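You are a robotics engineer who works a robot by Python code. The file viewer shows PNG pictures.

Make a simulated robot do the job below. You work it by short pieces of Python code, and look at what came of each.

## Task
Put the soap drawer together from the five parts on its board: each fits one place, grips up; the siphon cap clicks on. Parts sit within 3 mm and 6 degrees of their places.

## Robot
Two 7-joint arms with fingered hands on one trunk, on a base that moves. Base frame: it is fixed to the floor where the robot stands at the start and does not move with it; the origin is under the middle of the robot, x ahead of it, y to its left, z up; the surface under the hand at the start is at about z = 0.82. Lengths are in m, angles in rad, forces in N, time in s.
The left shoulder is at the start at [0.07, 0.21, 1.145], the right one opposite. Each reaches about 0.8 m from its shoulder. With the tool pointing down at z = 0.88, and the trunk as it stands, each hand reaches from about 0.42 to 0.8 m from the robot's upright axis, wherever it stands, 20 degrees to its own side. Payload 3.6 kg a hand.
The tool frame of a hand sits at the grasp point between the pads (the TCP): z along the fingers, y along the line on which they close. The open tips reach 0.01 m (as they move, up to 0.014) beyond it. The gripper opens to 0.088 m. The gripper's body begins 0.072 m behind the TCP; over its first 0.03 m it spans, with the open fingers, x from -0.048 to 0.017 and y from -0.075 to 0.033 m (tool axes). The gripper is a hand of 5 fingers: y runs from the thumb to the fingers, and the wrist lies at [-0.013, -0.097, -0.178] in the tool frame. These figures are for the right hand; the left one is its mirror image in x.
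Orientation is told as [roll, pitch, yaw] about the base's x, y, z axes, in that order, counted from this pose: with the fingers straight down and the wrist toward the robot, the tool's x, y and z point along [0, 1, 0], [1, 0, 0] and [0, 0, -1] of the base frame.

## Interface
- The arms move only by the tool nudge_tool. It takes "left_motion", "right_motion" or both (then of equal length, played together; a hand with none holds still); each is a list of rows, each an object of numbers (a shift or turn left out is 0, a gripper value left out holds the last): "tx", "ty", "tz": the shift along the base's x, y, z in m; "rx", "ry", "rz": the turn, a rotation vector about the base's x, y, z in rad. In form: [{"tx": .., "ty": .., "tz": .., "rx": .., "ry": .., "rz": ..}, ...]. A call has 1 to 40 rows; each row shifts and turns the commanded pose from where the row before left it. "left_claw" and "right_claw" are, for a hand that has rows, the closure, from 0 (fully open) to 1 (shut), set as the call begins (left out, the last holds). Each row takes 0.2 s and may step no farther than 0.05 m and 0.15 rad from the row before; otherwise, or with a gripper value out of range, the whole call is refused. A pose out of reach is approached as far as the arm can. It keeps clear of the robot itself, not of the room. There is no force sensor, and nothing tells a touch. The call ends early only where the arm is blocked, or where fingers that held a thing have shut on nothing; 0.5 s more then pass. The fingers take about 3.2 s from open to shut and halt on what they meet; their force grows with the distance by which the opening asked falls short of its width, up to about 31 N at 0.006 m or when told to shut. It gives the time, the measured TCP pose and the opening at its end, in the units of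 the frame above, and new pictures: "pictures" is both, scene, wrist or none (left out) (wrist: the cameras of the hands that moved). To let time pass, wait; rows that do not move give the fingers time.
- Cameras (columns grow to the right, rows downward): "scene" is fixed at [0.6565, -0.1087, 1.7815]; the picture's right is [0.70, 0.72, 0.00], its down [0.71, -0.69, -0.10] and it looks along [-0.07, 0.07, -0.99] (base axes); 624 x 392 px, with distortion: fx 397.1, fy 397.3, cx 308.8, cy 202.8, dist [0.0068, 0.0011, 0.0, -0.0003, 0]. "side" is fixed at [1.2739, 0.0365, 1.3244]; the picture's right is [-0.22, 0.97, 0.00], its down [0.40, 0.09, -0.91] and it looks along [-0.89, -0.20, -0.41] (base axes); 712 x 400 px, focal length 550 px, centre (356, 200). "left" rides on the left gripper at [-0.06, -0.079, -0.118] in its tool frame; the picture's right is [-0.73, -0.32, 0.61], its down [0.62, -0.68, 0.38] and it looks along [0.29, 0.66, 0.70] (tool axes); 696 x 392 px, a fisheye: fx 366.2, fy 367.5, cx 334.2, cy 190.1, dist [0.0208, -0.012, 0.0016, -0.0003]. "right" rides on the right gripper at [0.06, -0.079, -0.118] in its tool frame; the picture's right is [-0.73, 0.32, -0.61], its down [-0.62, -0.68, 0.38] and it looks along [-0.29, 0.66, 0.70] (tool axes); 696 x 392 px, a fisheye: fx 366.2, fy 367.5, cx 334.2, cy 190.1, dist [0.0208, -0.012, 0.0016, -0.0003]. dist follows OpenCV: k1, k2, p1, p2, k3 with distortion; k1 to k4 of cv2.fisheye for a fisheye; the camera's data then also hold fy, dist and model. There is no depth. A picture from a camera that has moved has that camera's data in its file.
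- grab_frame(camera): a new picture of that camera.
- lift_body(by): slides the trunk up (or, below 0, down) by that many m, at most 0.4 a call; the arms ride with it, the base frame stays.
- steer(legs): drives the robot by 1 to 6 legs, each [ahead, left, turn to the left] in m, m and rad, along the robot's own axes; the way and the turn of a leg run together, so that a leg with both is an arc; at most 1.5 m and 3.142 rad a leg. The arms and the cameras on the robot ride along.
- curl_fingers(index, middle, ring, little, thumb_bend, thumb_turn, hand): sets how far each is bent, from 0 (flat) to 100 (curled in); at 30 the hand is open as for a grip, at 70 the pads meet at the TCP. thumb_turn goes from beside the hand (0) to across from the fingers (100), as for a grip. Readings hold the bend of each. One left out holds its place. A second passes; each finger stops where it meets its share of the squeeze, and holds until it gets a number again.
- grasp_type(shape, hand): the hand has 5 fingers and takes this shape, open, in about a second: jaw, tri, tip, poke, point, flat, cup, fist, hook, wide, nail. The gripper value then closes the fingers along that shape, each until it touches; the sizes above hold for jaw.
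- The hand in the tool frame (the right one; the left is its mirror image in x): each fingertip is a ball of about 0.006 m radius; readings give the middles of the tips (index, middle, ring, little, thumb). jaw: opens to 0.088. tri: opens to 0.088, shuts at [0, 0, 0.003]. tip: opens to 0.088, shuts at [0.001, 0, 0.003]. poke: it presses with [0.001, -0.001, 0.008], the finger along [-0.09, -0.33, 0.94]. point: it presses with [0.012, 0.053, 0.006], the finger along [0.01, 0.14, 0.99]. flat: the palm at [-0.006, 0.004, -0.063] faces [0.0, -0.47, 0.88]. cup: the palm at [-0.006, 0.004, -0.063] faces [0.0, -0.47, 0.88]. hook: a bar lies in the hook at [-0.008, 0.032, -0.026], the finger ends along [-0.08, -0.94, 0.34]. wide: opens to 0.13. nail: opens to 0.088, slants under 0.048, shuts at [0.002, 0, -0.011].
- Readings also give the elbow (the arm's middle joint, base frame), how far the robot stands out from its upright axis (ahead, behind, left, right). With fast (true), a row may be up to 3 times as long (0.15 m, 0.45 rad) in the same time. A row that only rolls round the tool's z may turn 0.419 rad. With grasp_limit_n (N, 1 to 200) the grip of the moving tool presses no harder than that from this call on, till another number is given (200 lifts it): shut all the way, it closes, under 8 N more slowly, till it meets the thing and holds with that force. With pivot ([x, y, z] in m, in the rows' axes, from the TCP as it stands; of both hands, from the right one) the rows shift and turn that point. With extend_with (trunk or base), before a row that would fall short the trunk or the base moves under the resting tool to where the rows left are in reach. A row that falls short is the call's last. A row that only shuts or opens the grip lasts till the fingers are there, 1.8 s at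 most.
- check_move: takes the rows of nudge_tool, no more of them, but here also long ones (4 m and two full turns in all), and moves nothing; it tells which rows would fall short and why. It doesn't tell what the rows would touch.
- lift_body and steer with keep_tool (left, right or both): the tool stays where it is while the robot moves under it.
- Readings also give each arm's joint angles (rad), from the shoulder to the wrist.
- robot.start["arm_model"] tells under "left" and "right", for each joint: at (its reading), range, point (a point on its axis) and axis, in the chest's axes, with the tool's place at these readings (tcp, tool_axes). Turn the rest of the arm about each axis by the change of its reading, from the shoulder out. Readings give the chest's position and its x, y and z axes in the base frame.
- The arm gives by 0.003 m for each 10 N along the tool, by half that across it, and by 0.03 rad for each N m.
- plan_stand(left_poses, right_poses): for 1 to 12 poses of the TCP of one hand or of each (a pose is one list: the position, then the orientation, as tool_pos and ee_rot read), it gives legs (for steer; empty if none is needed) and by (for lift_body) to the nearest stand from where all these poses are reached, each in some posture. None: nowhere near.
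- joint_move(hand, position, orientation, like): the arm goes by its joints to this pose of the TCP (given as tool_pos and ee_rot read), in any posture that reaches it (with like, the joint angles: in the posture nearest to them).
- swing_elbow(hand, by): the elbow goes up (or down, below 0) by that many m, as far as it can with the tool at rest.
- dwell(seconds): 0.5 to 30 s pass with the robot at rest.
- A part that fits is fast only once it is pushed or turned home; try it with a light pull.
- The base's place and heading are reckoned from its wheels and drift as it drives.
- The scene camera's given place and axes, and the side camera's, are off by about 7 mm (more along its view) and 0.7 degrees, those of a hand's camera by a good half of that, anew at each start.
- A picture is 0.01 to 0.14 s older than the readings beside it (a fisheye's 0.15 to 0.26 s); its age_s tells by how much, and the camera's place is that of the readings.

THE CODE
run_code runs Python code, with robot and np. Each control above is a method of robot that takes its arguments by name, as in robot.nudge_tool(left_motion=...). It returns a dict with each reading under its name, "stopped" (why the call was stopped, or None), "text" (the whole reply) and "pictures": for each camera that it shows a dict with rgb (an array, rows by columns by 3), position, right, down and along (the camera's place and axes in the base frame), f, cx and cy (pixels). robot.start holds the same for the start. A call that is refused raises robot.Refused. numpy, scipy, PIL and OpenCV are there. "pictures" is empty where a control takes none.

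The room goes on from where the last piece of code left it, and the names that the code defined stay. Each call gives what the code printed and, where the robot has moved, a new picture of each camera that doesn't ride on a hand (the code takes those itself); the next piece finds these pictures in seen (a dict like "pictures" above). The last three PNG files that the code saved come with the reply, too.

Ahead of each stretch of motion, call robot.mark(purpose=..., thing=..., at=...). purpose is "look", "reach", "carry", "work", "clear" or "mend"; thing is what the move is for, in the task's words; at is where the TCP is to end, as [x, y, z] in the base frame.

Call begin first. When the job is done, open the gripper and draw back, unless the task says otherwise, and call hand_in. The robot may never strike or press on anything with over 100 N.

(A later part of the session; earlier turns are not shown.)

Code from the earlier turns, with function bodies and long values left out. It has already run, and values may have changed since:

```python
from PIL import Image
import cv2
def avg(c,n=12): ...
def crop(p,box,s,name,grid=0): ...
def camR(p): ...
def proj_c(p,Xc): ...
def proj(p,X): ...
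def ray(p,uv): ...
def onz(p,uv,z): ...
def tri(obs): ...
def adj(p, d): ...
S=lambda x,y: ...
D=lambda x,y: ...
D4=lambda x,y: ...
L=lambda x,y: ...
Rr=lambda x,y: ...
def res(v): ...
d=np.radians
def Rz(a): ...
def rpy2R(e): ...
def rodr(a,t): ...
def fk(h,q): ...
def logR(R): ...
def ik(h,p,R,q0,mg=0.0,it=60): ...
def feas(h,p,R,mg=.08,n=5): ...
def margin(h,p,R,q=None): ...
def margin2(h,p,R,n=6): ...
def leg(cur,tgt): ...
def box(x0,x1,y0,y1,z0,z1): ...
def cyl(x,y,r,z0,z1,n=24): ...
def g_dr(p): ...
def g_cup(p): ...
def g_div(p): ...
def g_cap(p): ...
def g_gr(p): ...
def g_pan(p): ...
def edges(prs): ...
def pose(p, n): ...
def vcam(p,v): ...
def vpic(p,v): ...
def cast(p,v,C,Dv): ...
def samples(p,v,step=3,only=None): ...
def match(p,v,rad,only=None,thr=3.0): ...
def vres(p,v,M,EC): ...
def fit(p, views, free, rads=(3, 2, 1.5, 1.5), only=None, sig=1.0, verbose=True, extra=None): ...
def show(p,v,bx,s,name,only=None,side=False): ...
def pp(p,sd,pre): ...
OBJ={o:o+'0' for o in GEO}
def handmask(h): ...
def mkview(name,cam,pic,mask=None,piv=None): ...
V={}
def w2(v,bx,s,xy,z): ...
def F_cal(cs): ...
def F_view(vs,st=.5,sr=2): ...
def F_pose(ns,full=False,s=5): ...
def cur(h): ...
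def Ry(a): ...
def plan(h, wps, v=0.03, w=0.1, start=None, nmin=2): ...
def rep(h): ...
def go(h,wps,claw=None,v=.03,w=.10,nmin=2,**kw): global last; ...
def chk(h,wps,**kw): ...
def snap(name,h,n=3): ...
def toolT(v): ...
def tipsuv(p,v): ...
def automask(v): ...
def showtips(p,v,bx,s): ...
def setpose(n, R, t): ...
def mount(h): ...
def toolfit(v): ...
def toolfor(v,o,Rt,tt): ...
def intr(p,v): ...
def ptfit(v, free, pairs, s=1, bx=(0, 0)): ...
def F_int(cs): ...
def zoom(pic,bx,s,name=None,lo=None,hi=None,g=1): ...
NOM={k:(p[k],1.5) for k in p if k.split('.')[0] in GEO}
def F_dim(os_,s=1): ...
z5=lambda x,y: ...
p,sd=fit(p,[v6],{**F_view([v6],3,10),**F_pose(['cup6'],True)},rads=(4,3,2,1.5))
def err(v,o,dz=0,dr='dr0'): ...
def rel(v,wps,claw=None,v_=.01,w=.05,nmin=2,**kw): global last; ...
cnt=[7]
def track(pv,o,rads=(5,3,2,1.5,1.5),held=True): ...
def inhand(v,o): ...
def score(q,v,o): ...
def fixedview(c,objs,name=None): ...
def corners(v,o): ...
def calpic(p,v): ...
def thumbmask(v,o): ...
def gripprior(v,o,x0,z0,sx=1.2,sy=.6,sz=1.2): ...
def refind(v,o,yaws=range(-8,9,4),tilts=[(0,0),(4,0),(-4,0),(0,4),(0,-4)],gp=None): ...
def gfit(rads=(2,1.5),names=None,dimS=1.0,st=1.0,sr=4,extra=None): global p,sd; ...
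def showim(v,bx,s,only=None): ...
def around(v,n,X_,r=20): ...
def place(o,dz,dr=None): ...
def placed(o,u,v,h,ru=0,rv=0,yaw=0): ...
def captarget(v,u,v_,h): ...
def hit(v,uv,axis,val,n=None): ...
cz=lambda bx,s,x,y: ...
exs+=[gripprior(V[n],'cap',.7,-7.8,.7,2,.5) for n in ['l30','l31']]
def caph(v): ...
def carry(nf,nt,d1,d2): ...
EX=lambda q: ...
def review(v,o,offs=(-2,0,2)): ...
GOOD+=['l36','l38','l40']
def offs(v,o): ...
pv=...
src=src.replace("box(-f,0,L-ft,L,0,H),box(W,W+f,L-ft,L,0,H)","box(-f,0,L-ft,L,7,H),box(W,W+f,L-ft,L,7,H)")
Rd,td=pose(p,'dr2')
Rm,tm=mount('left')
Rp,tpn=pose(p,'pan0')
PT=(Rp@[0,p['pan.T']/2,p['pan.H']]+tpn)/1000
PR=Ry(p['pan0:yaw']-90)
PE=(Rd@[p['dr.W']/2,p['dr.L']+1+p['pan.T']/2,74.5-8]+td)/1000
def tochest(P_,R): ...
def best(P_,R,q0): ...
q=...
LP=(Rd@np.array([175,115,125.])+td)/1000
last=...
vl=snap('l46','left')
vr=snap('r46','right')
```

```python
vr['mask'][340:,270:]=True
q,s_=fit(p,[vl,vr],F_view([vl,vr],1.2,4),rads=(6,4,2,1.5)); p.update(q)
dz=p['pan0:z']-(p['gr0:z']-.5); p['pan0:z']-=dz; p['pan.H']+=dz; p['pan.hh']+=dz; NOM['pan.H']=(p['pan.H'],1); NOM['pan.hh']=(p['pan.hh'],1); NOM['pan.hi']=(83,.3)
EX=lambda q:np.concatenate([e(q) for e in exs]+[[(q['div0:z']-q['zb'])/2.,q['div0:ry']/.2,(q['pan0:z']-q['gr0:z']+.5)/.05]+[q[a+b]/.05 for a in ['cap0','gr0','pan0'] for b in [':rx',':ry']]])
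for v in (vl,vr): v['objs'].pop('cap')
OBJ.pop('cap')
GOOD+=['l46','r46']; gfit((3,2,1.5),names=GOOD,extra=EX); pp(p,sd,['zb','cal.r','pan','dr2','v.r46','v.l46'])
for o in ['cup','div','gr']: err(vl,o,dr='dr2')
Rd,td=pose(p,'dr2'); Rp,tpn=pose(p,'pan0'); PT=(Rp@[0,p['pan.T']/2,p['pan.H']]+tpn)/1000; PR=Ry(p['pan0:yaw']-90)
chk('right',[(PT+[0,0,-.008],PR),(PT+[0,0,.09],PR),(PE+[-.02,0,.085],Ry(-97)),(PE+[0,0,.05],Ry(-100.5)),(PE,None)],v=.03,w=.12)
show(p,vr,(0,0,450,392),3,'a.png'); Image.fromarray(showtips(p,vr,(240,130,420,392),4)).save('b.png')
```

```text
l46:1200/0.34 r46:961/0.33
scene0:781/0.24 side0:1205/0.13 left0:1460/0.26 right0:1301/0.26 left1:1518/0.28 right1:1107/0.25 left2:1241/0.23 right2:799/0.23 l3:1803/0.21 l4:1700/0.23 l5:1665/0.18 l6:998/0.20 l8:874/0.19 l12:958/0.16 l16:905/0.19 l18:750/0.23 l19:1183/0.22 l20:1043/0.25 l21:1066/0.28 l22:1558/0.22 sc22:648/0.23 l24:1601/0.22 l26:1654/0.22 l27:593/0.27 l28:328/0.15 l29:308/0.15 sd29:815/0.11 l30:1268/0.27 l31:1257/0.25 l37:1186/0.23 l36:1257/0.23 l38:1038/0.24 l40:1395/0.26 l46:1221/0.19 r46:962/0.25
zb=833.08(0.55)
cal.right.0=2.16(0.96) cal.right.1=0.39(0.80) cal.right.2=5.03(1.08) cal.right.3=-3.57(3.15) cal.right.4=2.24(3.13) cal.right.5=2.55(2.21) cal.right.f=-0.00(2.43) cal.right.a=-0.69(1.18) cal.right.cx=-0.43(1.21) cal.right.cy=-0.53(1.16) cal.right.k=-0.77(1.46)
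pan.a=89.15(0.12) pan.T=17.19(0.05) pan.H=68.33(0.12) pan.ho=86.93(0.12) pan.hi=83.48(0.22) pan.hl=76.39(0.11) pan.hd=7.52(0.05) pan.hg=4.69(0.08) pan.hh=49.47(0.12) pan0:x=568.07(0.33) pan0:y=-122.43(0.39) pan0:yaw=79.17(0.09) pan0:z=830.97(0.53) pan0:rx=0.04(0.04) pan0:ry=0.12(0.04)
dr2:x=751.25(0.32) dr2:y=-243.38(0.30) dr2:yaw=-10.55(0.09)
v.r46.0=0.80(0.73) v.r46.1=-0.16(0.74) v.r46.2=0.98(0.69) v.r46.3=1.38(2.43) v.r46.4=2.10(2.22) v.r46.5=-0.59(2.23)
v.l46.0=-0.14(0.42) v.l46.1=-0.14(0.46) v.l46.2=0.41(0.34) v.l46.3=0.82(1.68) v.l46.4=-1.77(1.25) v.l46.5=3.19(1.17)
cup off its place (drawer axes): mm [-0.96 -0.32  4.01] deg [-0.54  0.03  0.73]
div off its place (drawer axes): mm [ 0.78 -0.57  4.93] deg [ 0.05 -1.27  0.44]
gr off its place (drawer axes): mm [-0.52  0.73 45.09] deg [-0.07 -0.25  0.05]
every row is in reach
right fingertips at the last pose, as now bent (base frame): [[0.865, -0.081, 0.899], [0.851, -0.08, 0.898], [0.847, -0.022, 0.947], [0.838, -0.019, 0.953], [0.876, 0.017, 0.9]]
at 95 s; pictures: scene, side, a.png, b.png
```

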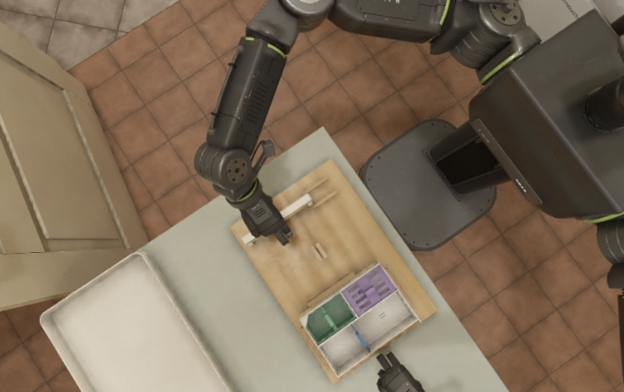

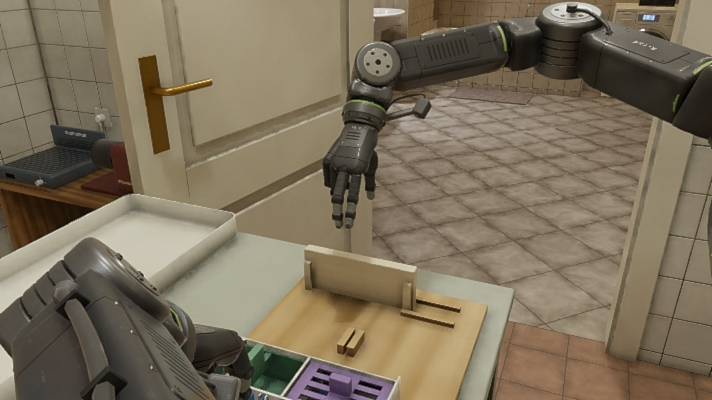

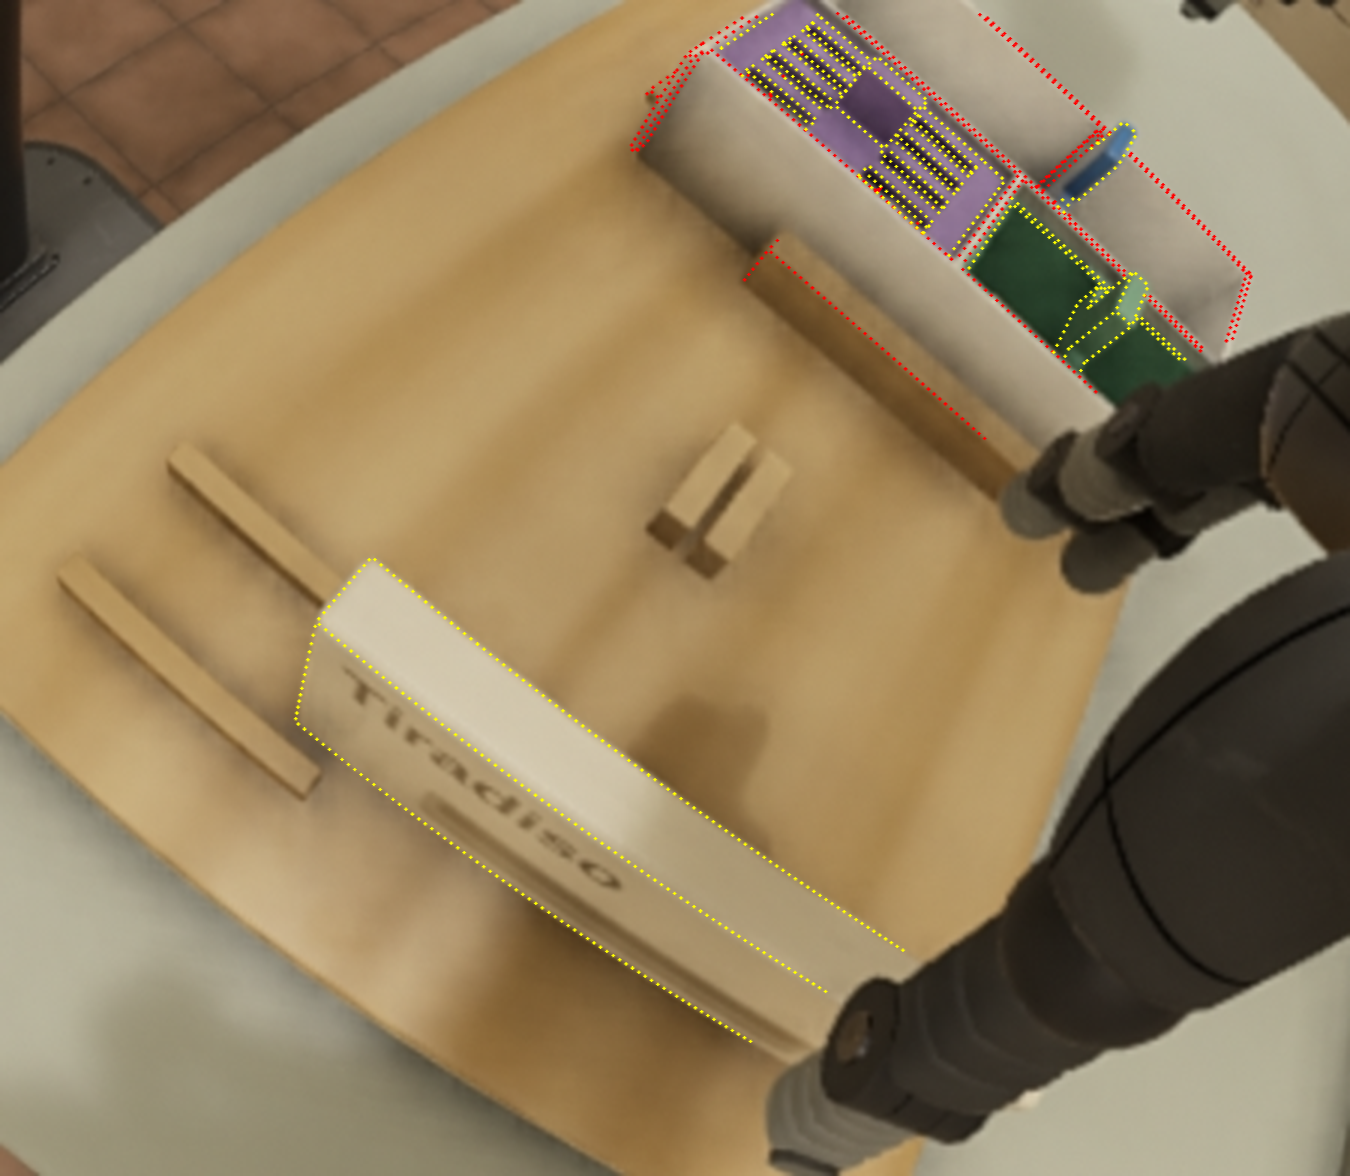

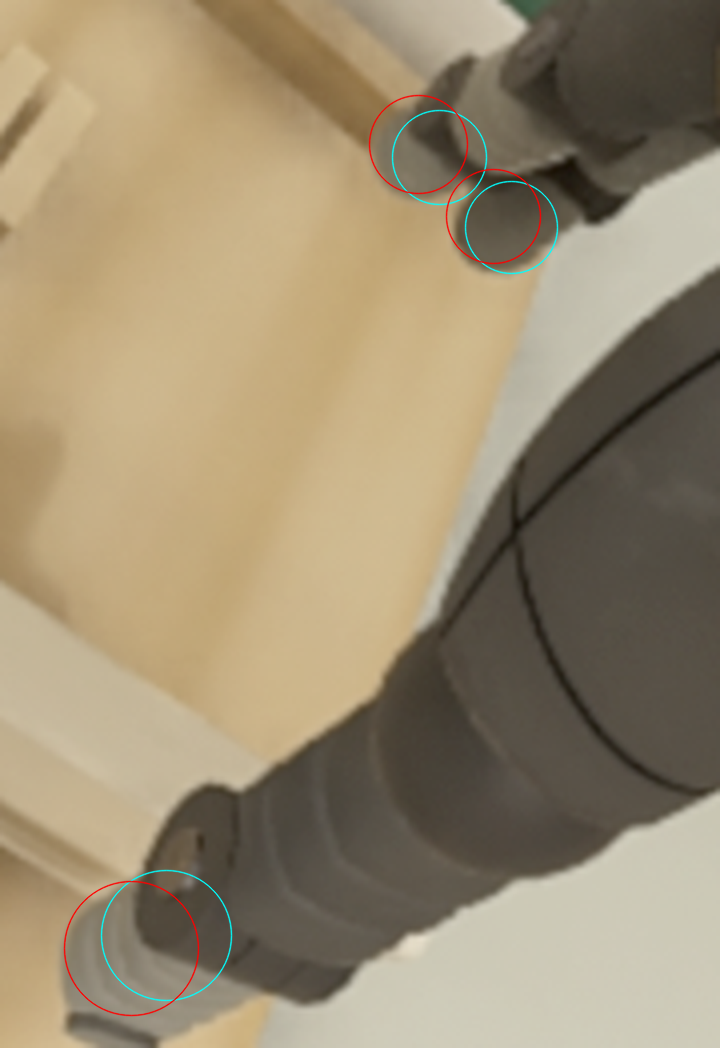

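```python
rel(vr,[(PT+[0,0,-.008],PR)],claw=.54,v_=.013)
v=snap('r47','right'); automask(v); cnt[0]=48; q,s_=fit(p,[v],F_view([v],1.2,4),rads=(8,5,3,2,1.5)); p.update(q)
Rh,th=toolfit(v); off=Rh.T@(PT-th); print(off); pv=v
if abs(off[0])<.004 and abs(off[1])<.003:
    last=robot.nudge_tool(right_motion=[{}],right_claw=1.0,grasp_limit_n=10); rep('right')
    pv=track(v,'pan'); thumbmask(pv,'pan'); refind(pv,'pan')
show(p,v,(0,0,696,392),2,'a.png');show(p,pv,(0,0,696,392),2,'b.png')
vv=fixedview('side',pv['objs']); show(p,vv,(280,200,440,330),5,'c.png',side=True)
```

```text
t 97.4 stopped None pos [0.5597, -0.1213, 0.893] rot [  0.11   0.   -10.89] open 0.0403 q [1.672, 0.763, -1.97, 1.407, 2.347, -0.955, -1.253]
r47:692/0.27
[ 0.0001  0.0006 -0.0055]
t 99.7 stopped None pos [0.5597, -0.1212, 0.8927] rot [  0.     0.   -10.89] open 0.0144 q [1.672, 0.763, -1.97, 1.407, 2.346, -0.953, -1.253]
r48:715/0.24
v.r48.0=-0.66(0.65) v.r48.1=-0.65(0.63) v.r48.2=0.26(0.60) v.r48.3=-0.33(1.91) v.r48.4=-1.06(1.93) v.r48.5=-2.81(2.28)
pan48:x=566.87(0.69) pan48:y=-122.54(0.61) pan48:z=831.46(0.66) pan48:rx=-0.33(0.20) pan48:ry=-0.43(0.19) pan48:yaw=78.99(0.17)
pan off its place (drawer axes): mm [-278.16 -135.28   -1.62] deg [-0.57 -0.19 89.54]
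r48:737/0.26
score 269 sd {'x': 0.69, 'y': 0.61, 'yaw': 0.17, 'z': 0.66, 'rx': 0.2, 'ry': 0.16}
pan off its place (drawer axes): mm [-278.58 -135.75    0.51] deg [-1.09 -1.61 89.84]
r48 top in tool [ -0.8   5.2 -10.2] up axis [-0.005 -0.027 -1.   ] x axis deg -0.3 [  6.9  10.7   2.7  -7.4  11.    3.   -0.7 -14.2   1.8] [65.0, 65.0, 99.0, 100.0, 62.0, 100.0]
at 100 s; pictures: scene, side, a.png, b.png, c.png
```

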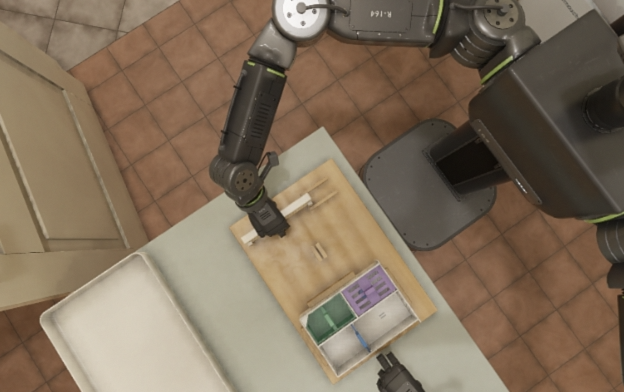

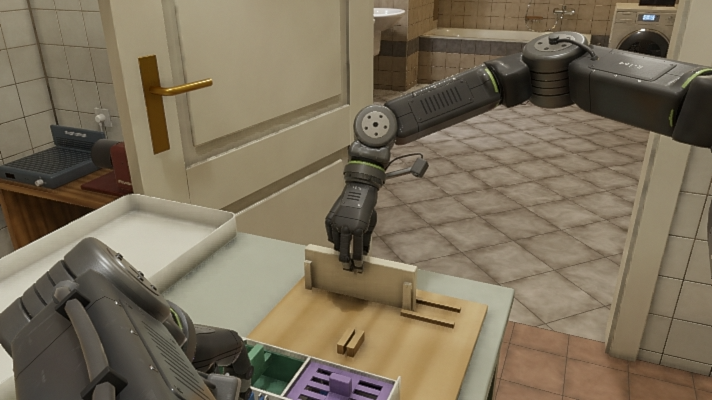

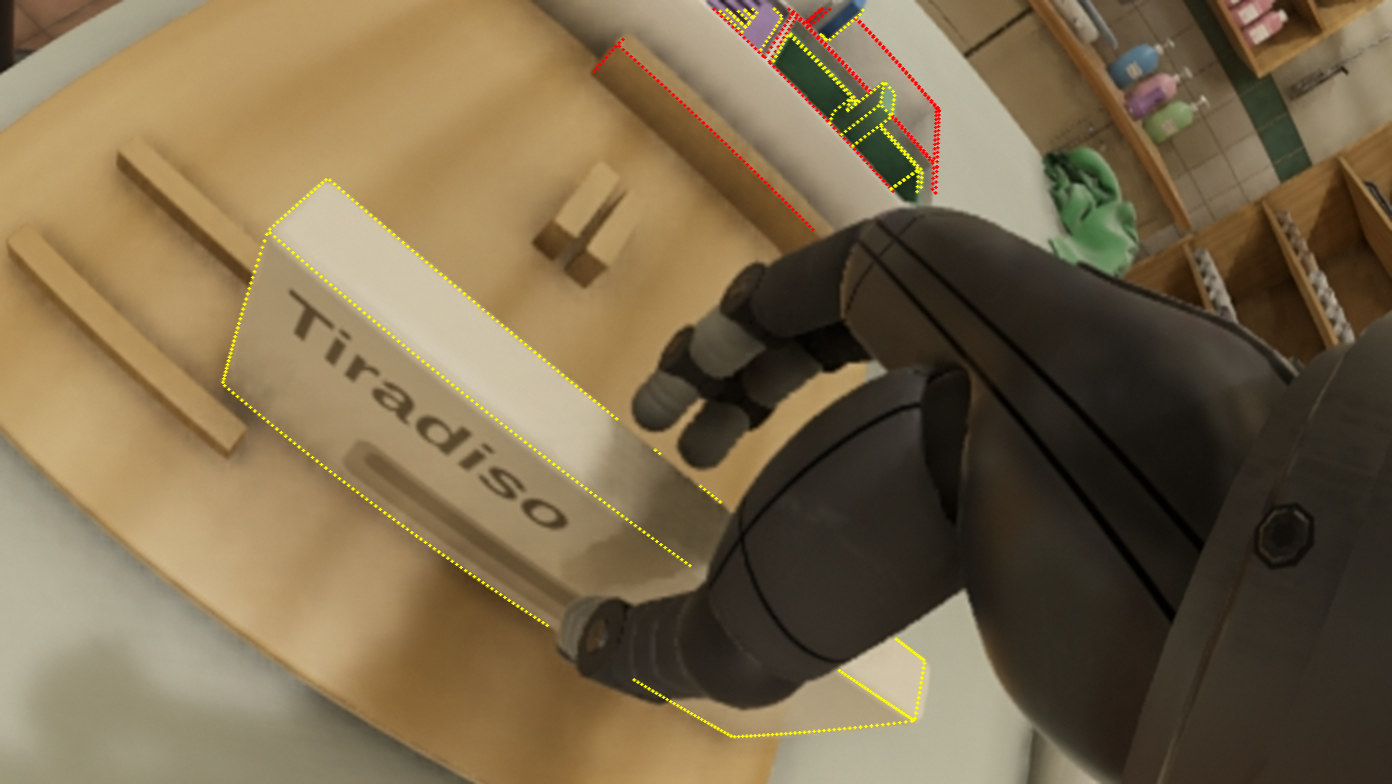

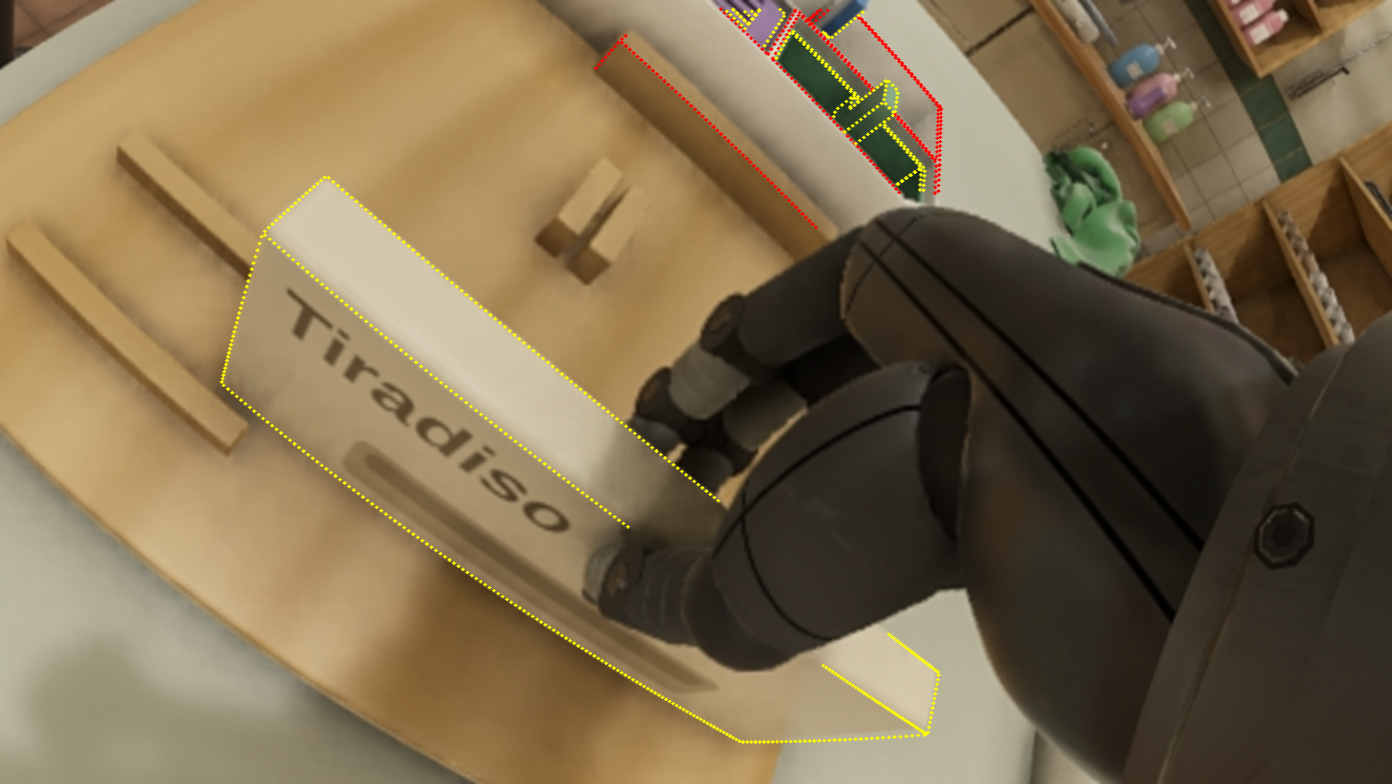

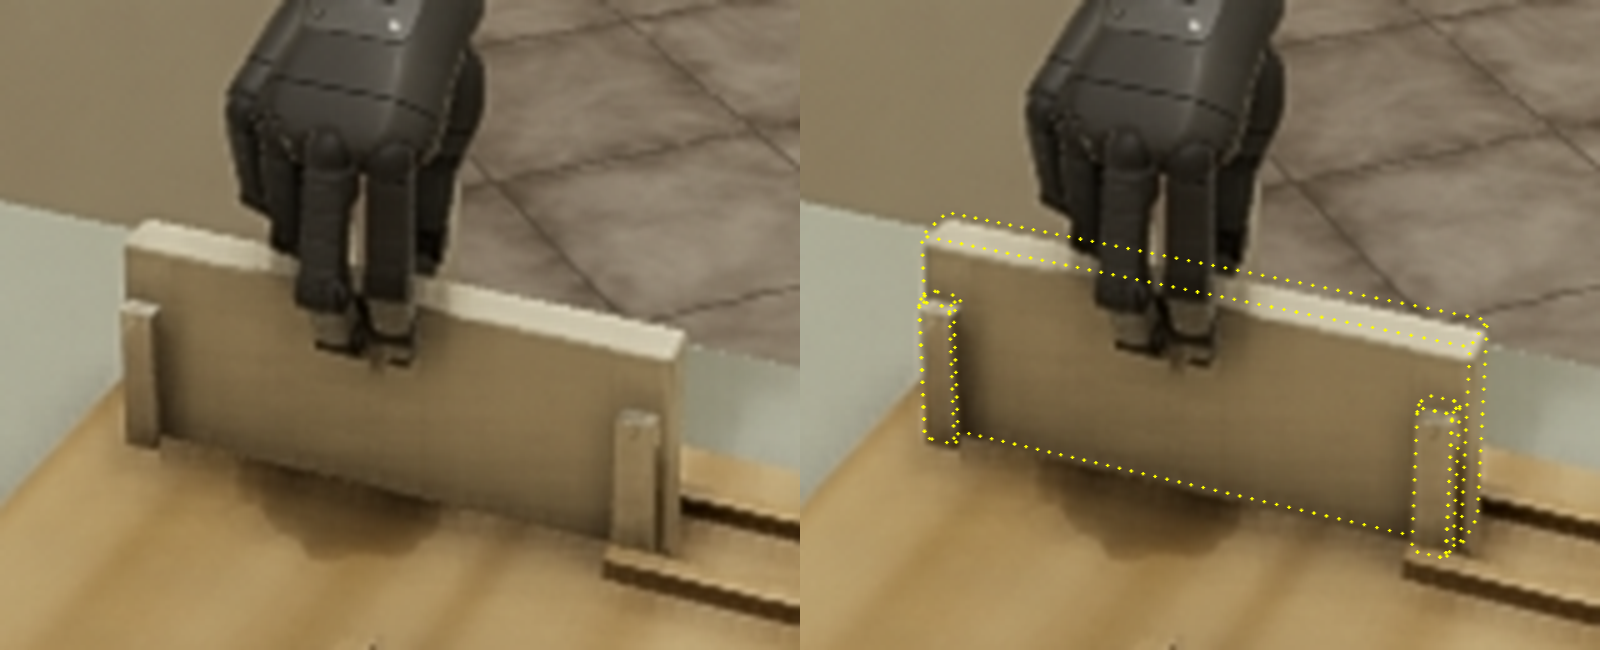

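```python
vv['name']='sd48'; m=np.zeros((400,712),np.uint8); m[:275,322:380]=1; m[230:,:256]=1; vv['mask']=m>0; V['sd48']=vv
setpose('pan48',*pose(p,'pan0')); p['pan48:x']-=1
for n in ['r47','r48']:
    thumbmask(V[n],'pan'); V[n]['mask_pan']=cv2.dilate(V[n]['mask_pan'].astype(np.uint8),np.ones((9,9),np.uint8))>0
GOOD+=['r47','r48','sd48']; gfit((4,3,2,1.5),names=GOOD,extra=EX); pp(p,sd,['cal.r','pan','v.r4'])
def inhand(v,o):
    R,t=pose(p,v['objs'][o]); Rh,th=toolfit(v); top=t+R@[0,p['pan.T']/2 if o=='pan' else 0,p.get(o+'.th',p.get(o+'.H'))]
    print(v['name'],'top in tool',(Rh.T@(top-th*1000)).round(1),'up axis',(Rh.T@R[:,2]).round(3),'x axis deg',np.degrees(np.arctan2(*(Rh.T@R[:,0])[1::-1])).round(1),np.array(v['rd'][v['cam']+'_fingertips'])[[0,1,4]].ravel()*1000,v['rd'][v['cam']+'_bend'])
inhand(pv,'pan')
tp,tR=toolfor(pv,'pan',*placed('pan',0,0,66)); Rh,th=toolfit(pv); print(tp,th)
wps=[(th+[0,0,.04],None),(th+[.035,.018,.088],Rz(d(-14))@Rh),(tp+[-.035,.0,.022],Rz(d(6))@tR),(tp,tR)]
r=robot.check_move(right_motion=plan('right',wps,.022,.09,start=(th,Rh))); print(r['text'])
if 'every row is in reach' in r['text']:
    robot.mark(purpose='carry',thing='front panel',at=[float(tp[0]),float(tp[1]),.901])
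    rel(pv,wps,v_=.022,w=.09)
    pv=track(pv,'pan',rads=(8,5,3,2,1.5)); thumbmask(pv,'pan'); show(p,pv,(0,0,696,392),2.2,'a.png')
    vl=snap('l'+pv['name'][1:],'left'); automask(vl); vl['objs']=dict(pv['objs']); show(p,vl,(300,0,696,300),4,'b.png')
```

```text
scene0:797/0.24 side0:1207/0.14 left0:1468/0.26 right0:1303/0.26 left1:1527/0.27 right1:1119/0.26 left2:1262/0.23 right2:800/0.24 l3:1809/0.21 l4:1701/0.24 l5:1671/0.18 l6:996/0.20 l8:875/0.19 l12:955/0.16 l16:902/0.19 l18:749/0.23 l19:1186/0.22 l20:1040/0.26 l21:1067/0.28 l22:1563/0.22 sc22:665/0.24 l24:1615/0.21 l26:1659/0.22 l27:600/0.24 l28:327/0.15 l29:309/0.15 sd29:818/0.11 l30:1269/0.28 l31:1258/0.26 l37:1192/0.24 l36:1262/0.25 l38:1037/0.24 l40:1394/0.27 l46:1213/0.19 r46:988/0.24 r47:708/0.26 r48:736/0.24 sd48:637/0.17
cal.right.0=2.60(0.73) cal.right.1=0.76(0.66) cal.right.2=4.60(0.82) cal.right.3=-4.07(2.86) cal.right.4=2.56(2.80) cal.right.5=3.42(1.86) cal.right.f=-0.23(1.92) cal.right.a=-0.22(0.96) cal.right.cx=-0.42(1.04) cal.right.cy=-0.20(1.02) cal.right.k=0.10(1.36)
pan.a=89.23(0.12) pan.T=17.15(0.04) pan.H=68.26(0.11) pan.ho=86.97(0.11) pan.hi=83.47(0.22) pan.hl=76.42(0.10) pan.hd=7.51(0.05) pan.hg=4.66(0.08) pan.hh=49.34(0.12) pan0:x=568.02(0.31) pan0:y=-122.41(0.37) pan0:yaw=79.17(0.08) pan0:z=830.98(0.53) pan0:rx=0.04(0.03) pan0:ry=0.09(0.04) pan48:x=566.85(0.45) pan48:y=-122.53(0.42) pan48:z=831.29(0.58) pan48:rx=-0.19(0.12) pan48:ry=-0.45(0.17) pan48:yaw=79.11(0.12)
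v.r46.0=1.09(0.52) v.r46.1=0.16(0.55) v.r46.2=0.53(0.55) v.r46.3=1.66(2.09) v.r46.4=2.50(1.89) v.r46.5=0.38(1.81) v.r47.0=-0.18(0.53) v.r47.1=-0.25(0.52) v.r47.2=1.32(0.52) v.r47.3=1.24(2.11) v.r47.4=-0.87(1.79) v.r47.5=-1.76(1.84) v.r48.0=-0.30(0.60) v.r48.1=-0.33(0.55) v.r48.2=-0.41(0.57) v.r48.3=0.16(2.26) v.r48.4=-1.47(2.17) v.r48.5=-1.38(2.03)
r48 top in tool [-0.2 -1.4 -8. ] up axis [ 0.004 -0.007 -1.   ] x axis deg -0.0 [  6.9  10.7   2.7  -7.4  11.    3.   -0.7 -14.2   1.8] [65.0, 65.0, 99.0, 100.0, 62.0, 100.0]
[ 0.8666 -0.0333  0.9593] [ 0.5594 -0.1207  0.8915]
every row is in reach
right fingertips at the last pose, as now bent (base frame): [[0.872, -0.045, 0.957], [0.857, -0.043, 0.957], [0.847, -0.024, 1.011], [0.839, -0.021, 1.016], [0.87, -0.02, 0.958]]
t 105.2 stopped None pos [0.8665, -0.0325, 0.9582] rot [   0.11    0.23 -100.15] open 0.014 q [1.946, -0.059, -1.874, 1.922, 1.211, -1.401, 2.053]
r49:931/0.30
v.r49.0=1.80(0.28) v.r49.1=0.22(0.24) v.r49.2=-0.61(0.35) v.r49.3=-0.47(1.78) v.r49.4=-2.72(2.18) v.r49.5=1.08(1.21)
pan49:x=866.24(0.23) pan49:y=-40.11(0.23) pan49:z=898.89(0.41) pan49:rx=-1.27(0.15) pan49:ry=-1.06(0.20) pan49:yaw=-10.19(0.13)
pan off its place (drawer axes): mm [ 1.1   0.43 65.9 ] deg [-1.06 -1.27  0.33]
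at 105 s; pictures: scene, side, a.png, b.png
```

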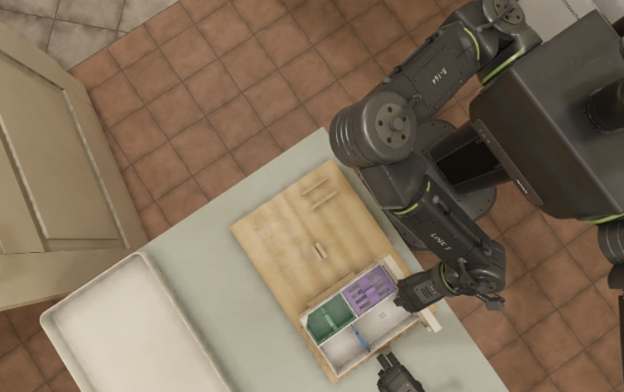

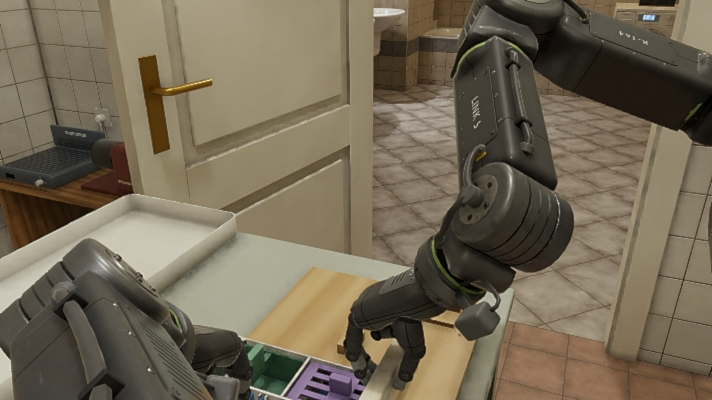

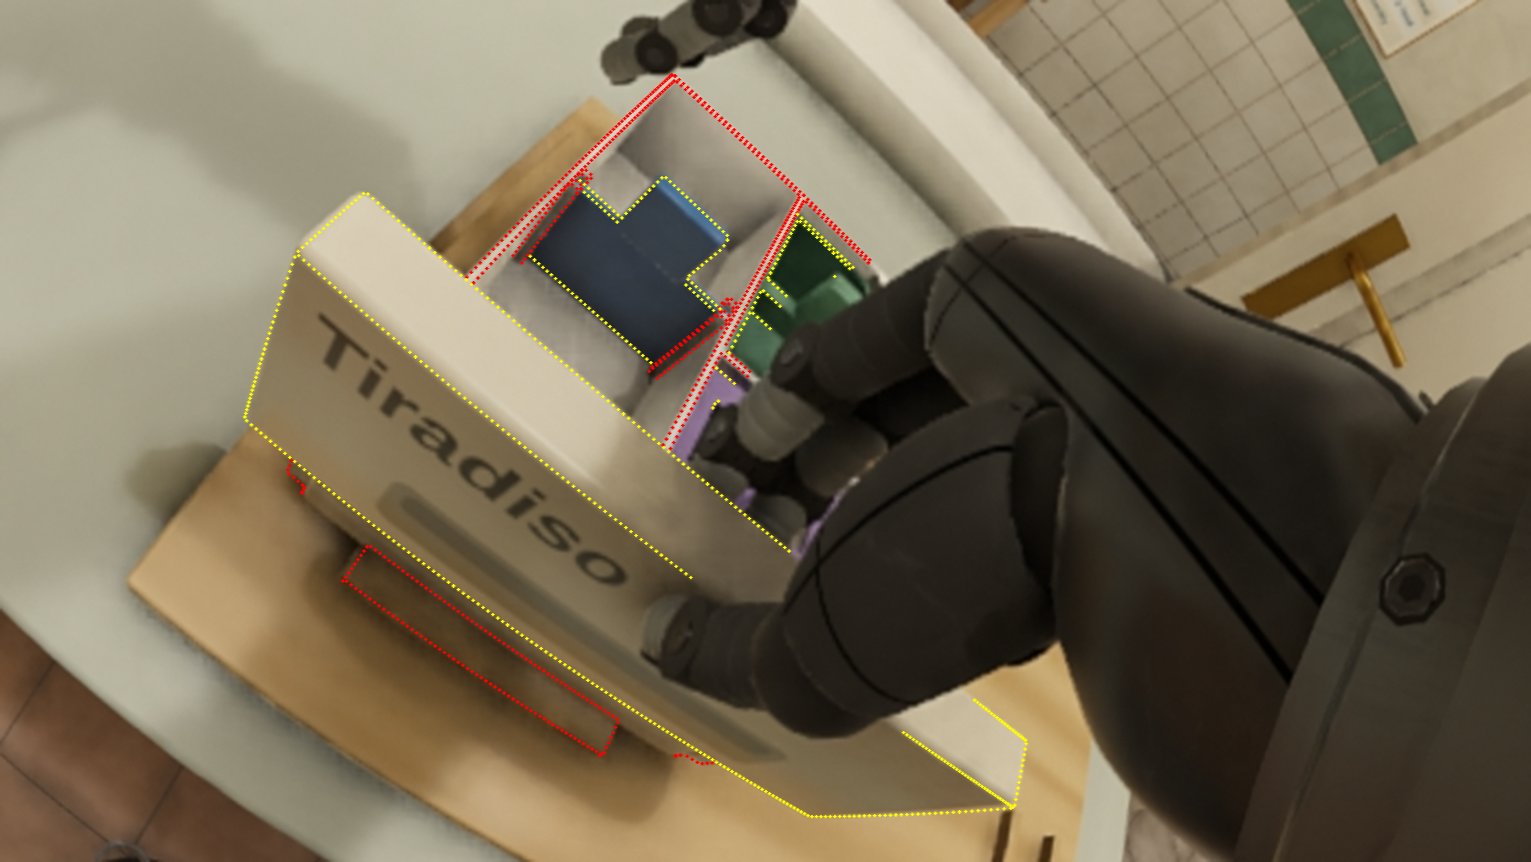

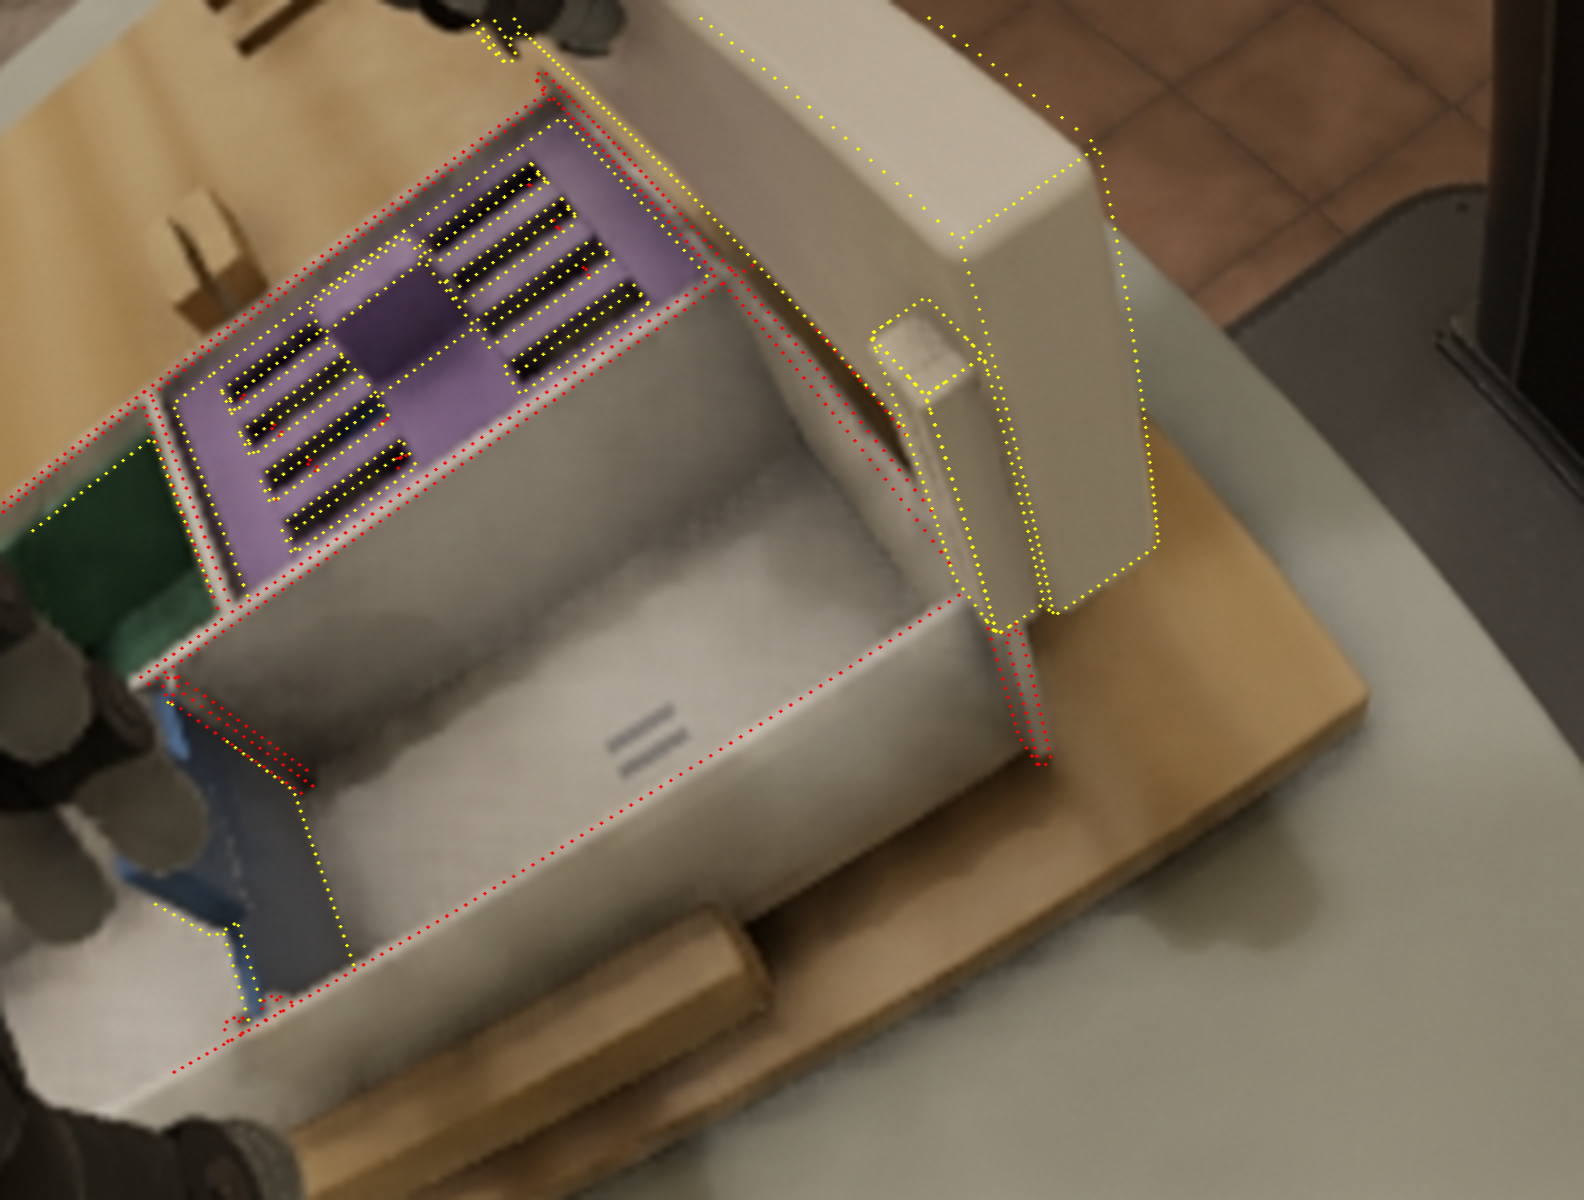

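```python
def dil(v):
    thumbmask(v,'pan'); v['mask_pan']=cv2.dilate(v['mask_pan'].astype(np.uint8),np.ones((9,9),np.uint8))>0
def maskright(vl):
    g=vl['pic']['rgb'].astype(int); R,t=cur('right'); m=np.zeros((392,696),np.uint8); c=vpic(p,vl)
    pts_=np.array([[x,y,z] for x in(-.018,.018) for y,z in[(.007,.011),(.022,.011),(.045,-.04),(-.03,-.04),(-.025,0.0)]])@R.T+t
    cv2.fillConvexPoly(m,cv2.convexHull(proj(c,pts_).astype(np.int32)),1); vl['mask']=vl['mask']|(m>0)
dil(pv); maskright(vl)
q,s_=fit(p,[vl],F_view([vl],1.2,4),rads=(5,3,2,1.5),only=['dr','gr','cup','div']); p.update(q)
q,s_=fit(p,[vl,pv],{**F_view([vl,pv],1.2,4),**F_pose([pv['objs']['pan']],True)},rads=(5,3,2,1.5)); p.update(q); err(pv,'pan',dr='dr2')
GOOD+=[vl['name'],pv['name']]; gfit((3,2,1.5),names=GOOD,extra=EX); pp(p,sd,['pan.',pv['objs']['pan'],'dr.W','dr.f','dr.L','dr.H']); err(pv,'pan',dr='dr2'); inhand(pv,'pan')
def hooks(v):
    R,t=pose(p,v['objs']['pan']); Rd,td=pose(p,v['objs']['dr'])
    for s in (-1,1):
        x=Rd.T@(R@[s*p['pan.hi'],-p['pan.hg']/2,0]+t-td); print('hook',s,'side gap %.2f  v off %.2f  over flange %.2f'%((x[0]-p['dr.W']/2)*s-p['dr.W']/2-p['dr.f'],x[1]-p['dr.L']+p['dr.ft']/2,x[2]-p['dr.H']))
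hooks(pv); show(p,vl,(400,0,610,210),4,'b.png',side=True); show(p,pv,(60,20,500,392),3,'a.png')
```

```text
Traceback (most recent call last):
  File "code69", line 8, in <module>
    dil(pv); maskright(vl)
             ~~~~~~~~~^^^^
  File "code69", line 6, in maskright
    pts_=np.array([[x,y,z] for x in(-.018,.018) for y,z in[(.007,.011),(.022,.011),(.045,-.04),(-.03,-.04),(-.025,0.0)]])@R.T+t
         ~~~~~~~~~~~~~~~~~~~~~~~~~~~~~~~~~~~~~~~~~~~~~~~~~~~~~~~~~~~~~~~~~~~~~~~~~~~~~~~~~~~~~~~~~~~~~~~~~~~~~~~~~~~~~~~~~~~~^~
ValueError: operands could not be broadcast together with shapes (10,) (3,3)
at 105 s; pictures: none, as the robot has not moved
```

```python
def maskright(vl):
    t,R=cur('right'); m=np.zeros((392,696),np.uint8); c=vpic(p,vl)
    pts_=np.array([[x,y,z] for x in(-.018,.018) for y,z in[(.007,.011),(.022,.011),(.045,-.04),(-.03,-.04),(-.025,0.0)]])@R.T+t
    cv2.fillConvexPoly(m,cv2.convexHull(proj(c,pts_).astype(np.int32)),1); vl['mask']=vl['mask']|(m>0)
dil(pv); maskright(vl)
q,s_=fit(p,[vl],F_view([vl],1.2,4),rads=(5,3,2,1.5),only=['dr','gr','cup','div']); p.update(q)
q,s_=fit(p,[vl,pv],{**F_view([vl,pv],1.2,4),**F_pose([pv['objs']['pan']],True)},rads=(5,3,2,1.5)); p.update(q); err(pv,'pan',dr='dr2')
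GOOD+=[vl['name'],pv['name']]; gfit((3,2,1.5),names=GOOD,extra=EX); pp(p,sd,['pan.',pv['objs']['pan'],'dr.W','dr.f','dr.L','dr.H']); err(pv,'pan',dr='dr2'); inhand(pv,'pan')
def hooks(v):
    R,t=pose(p,v['objs']['pan']); Rd,td=pose(p,v['objs']['dr'])
    for s in (-1,1):
        x=Rd.T@(R@[s*p['pan.hi'],-p['pan.hg']/2,0]+t-td); print('hook',s,'side gap %.2f  v off %.2f  over flange %.2f'%((x[0]-p['dr.W']/2)*s-p['dr.W']/2-p['dr.f'],x[1]-p['dr.L']+p['dr.ft']/2,x[2]-p['dr.H']))
hooks(pv); show(p,vl,(400,0,610,210),4,'b.png',side=True); show(p,pv,(60,20,500,392),3,'a.png')
```

```text
l49:970/0.17
l49:1234/0.19 r49:947/0.33
pan off its place (drawer axes): mm [ 1.23  0.38 65.48] deg [-0.5  -0.77  0.02]
scene0:797/0.24 side0:1206/0.14 left0:1468/0.27 right0:1304/0.26 left1:1524/0.28 right1:1117/0.25 left2:1263/0.24 right2:798/0.24 l3:1808/0.21 l4:1699/0.24 l5:1671/0.19 l6:999/0.20 l8:872/0.19 l12:959/0.16 l16:904/0.18 l18:754/0.23 l19:1176/0.22 l20:1041/0.26 l21:1071/0.29 l22:1568/0.22 sc22:664/0.24 l24:1616/0.21 l26:1656/0.22 l27:599/0.25 l28:323/0.15 l29:308/0.15 sd29:818/0.11 l30:1269/0.28 l31:1259/0.25 l37:1184/0.23 l36:1263/0.24 l38:1041/0.24 l40:1394/0.26 l46:1216/0.18 r46:978/0.24 r47:712/0.24 r48:735/0.24 sd48:631/0.17 l49:1239/0.19 r49:949/0.28
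pan.a=89.15(0.12) pan.T=17.21(0.04) pan.H=68.19(0.11) pan.ho=86.95(0.11) pan.hi=83.44(0.22) pan.hl=76.40(0.10) pan.hd=7.45(0.04) pan.hg=4.63(0.08) pan.hh=49.32(0.11)
pan49:x=866.35(0.34) pan49:y=-40.25(0.32) pan49:z=898.58(0.59) pan49:rx=-0.59(0.12) pan49:ry=-0.67(0.12) pan49:yaw=-10.55(0.11)
dr.W=149.54(0.17)
dr.f=6.90(0.10) dr.ft=2.32(0.07) dr.fl=2.50(0.10)
dr.L=219.28(0.23)
dr.H=53.35(0.20)
pan off its place (drawer axes): mm [ 1.28  0.35 65.53] deg [-0.46 -0.76  0.01]
r49 top in tool [-0.8 -2.  -8.3] up axis [-0.009 -0.012 -1.   ] x axis deg 0.3 [  6.9  10.7   2.7  -7.4  11.    3.   -0.7 -14.2   1.8] [65.0, 65.0, 100.0, 100.0, 62.0, 100.0]
hook -1 side gap 0.48  v off 0.18  over flange 11.09
hook 1 side gap 3.04  v off 0.21  over flange 13.31
at 105 s; pictures: b.png, a.png
```

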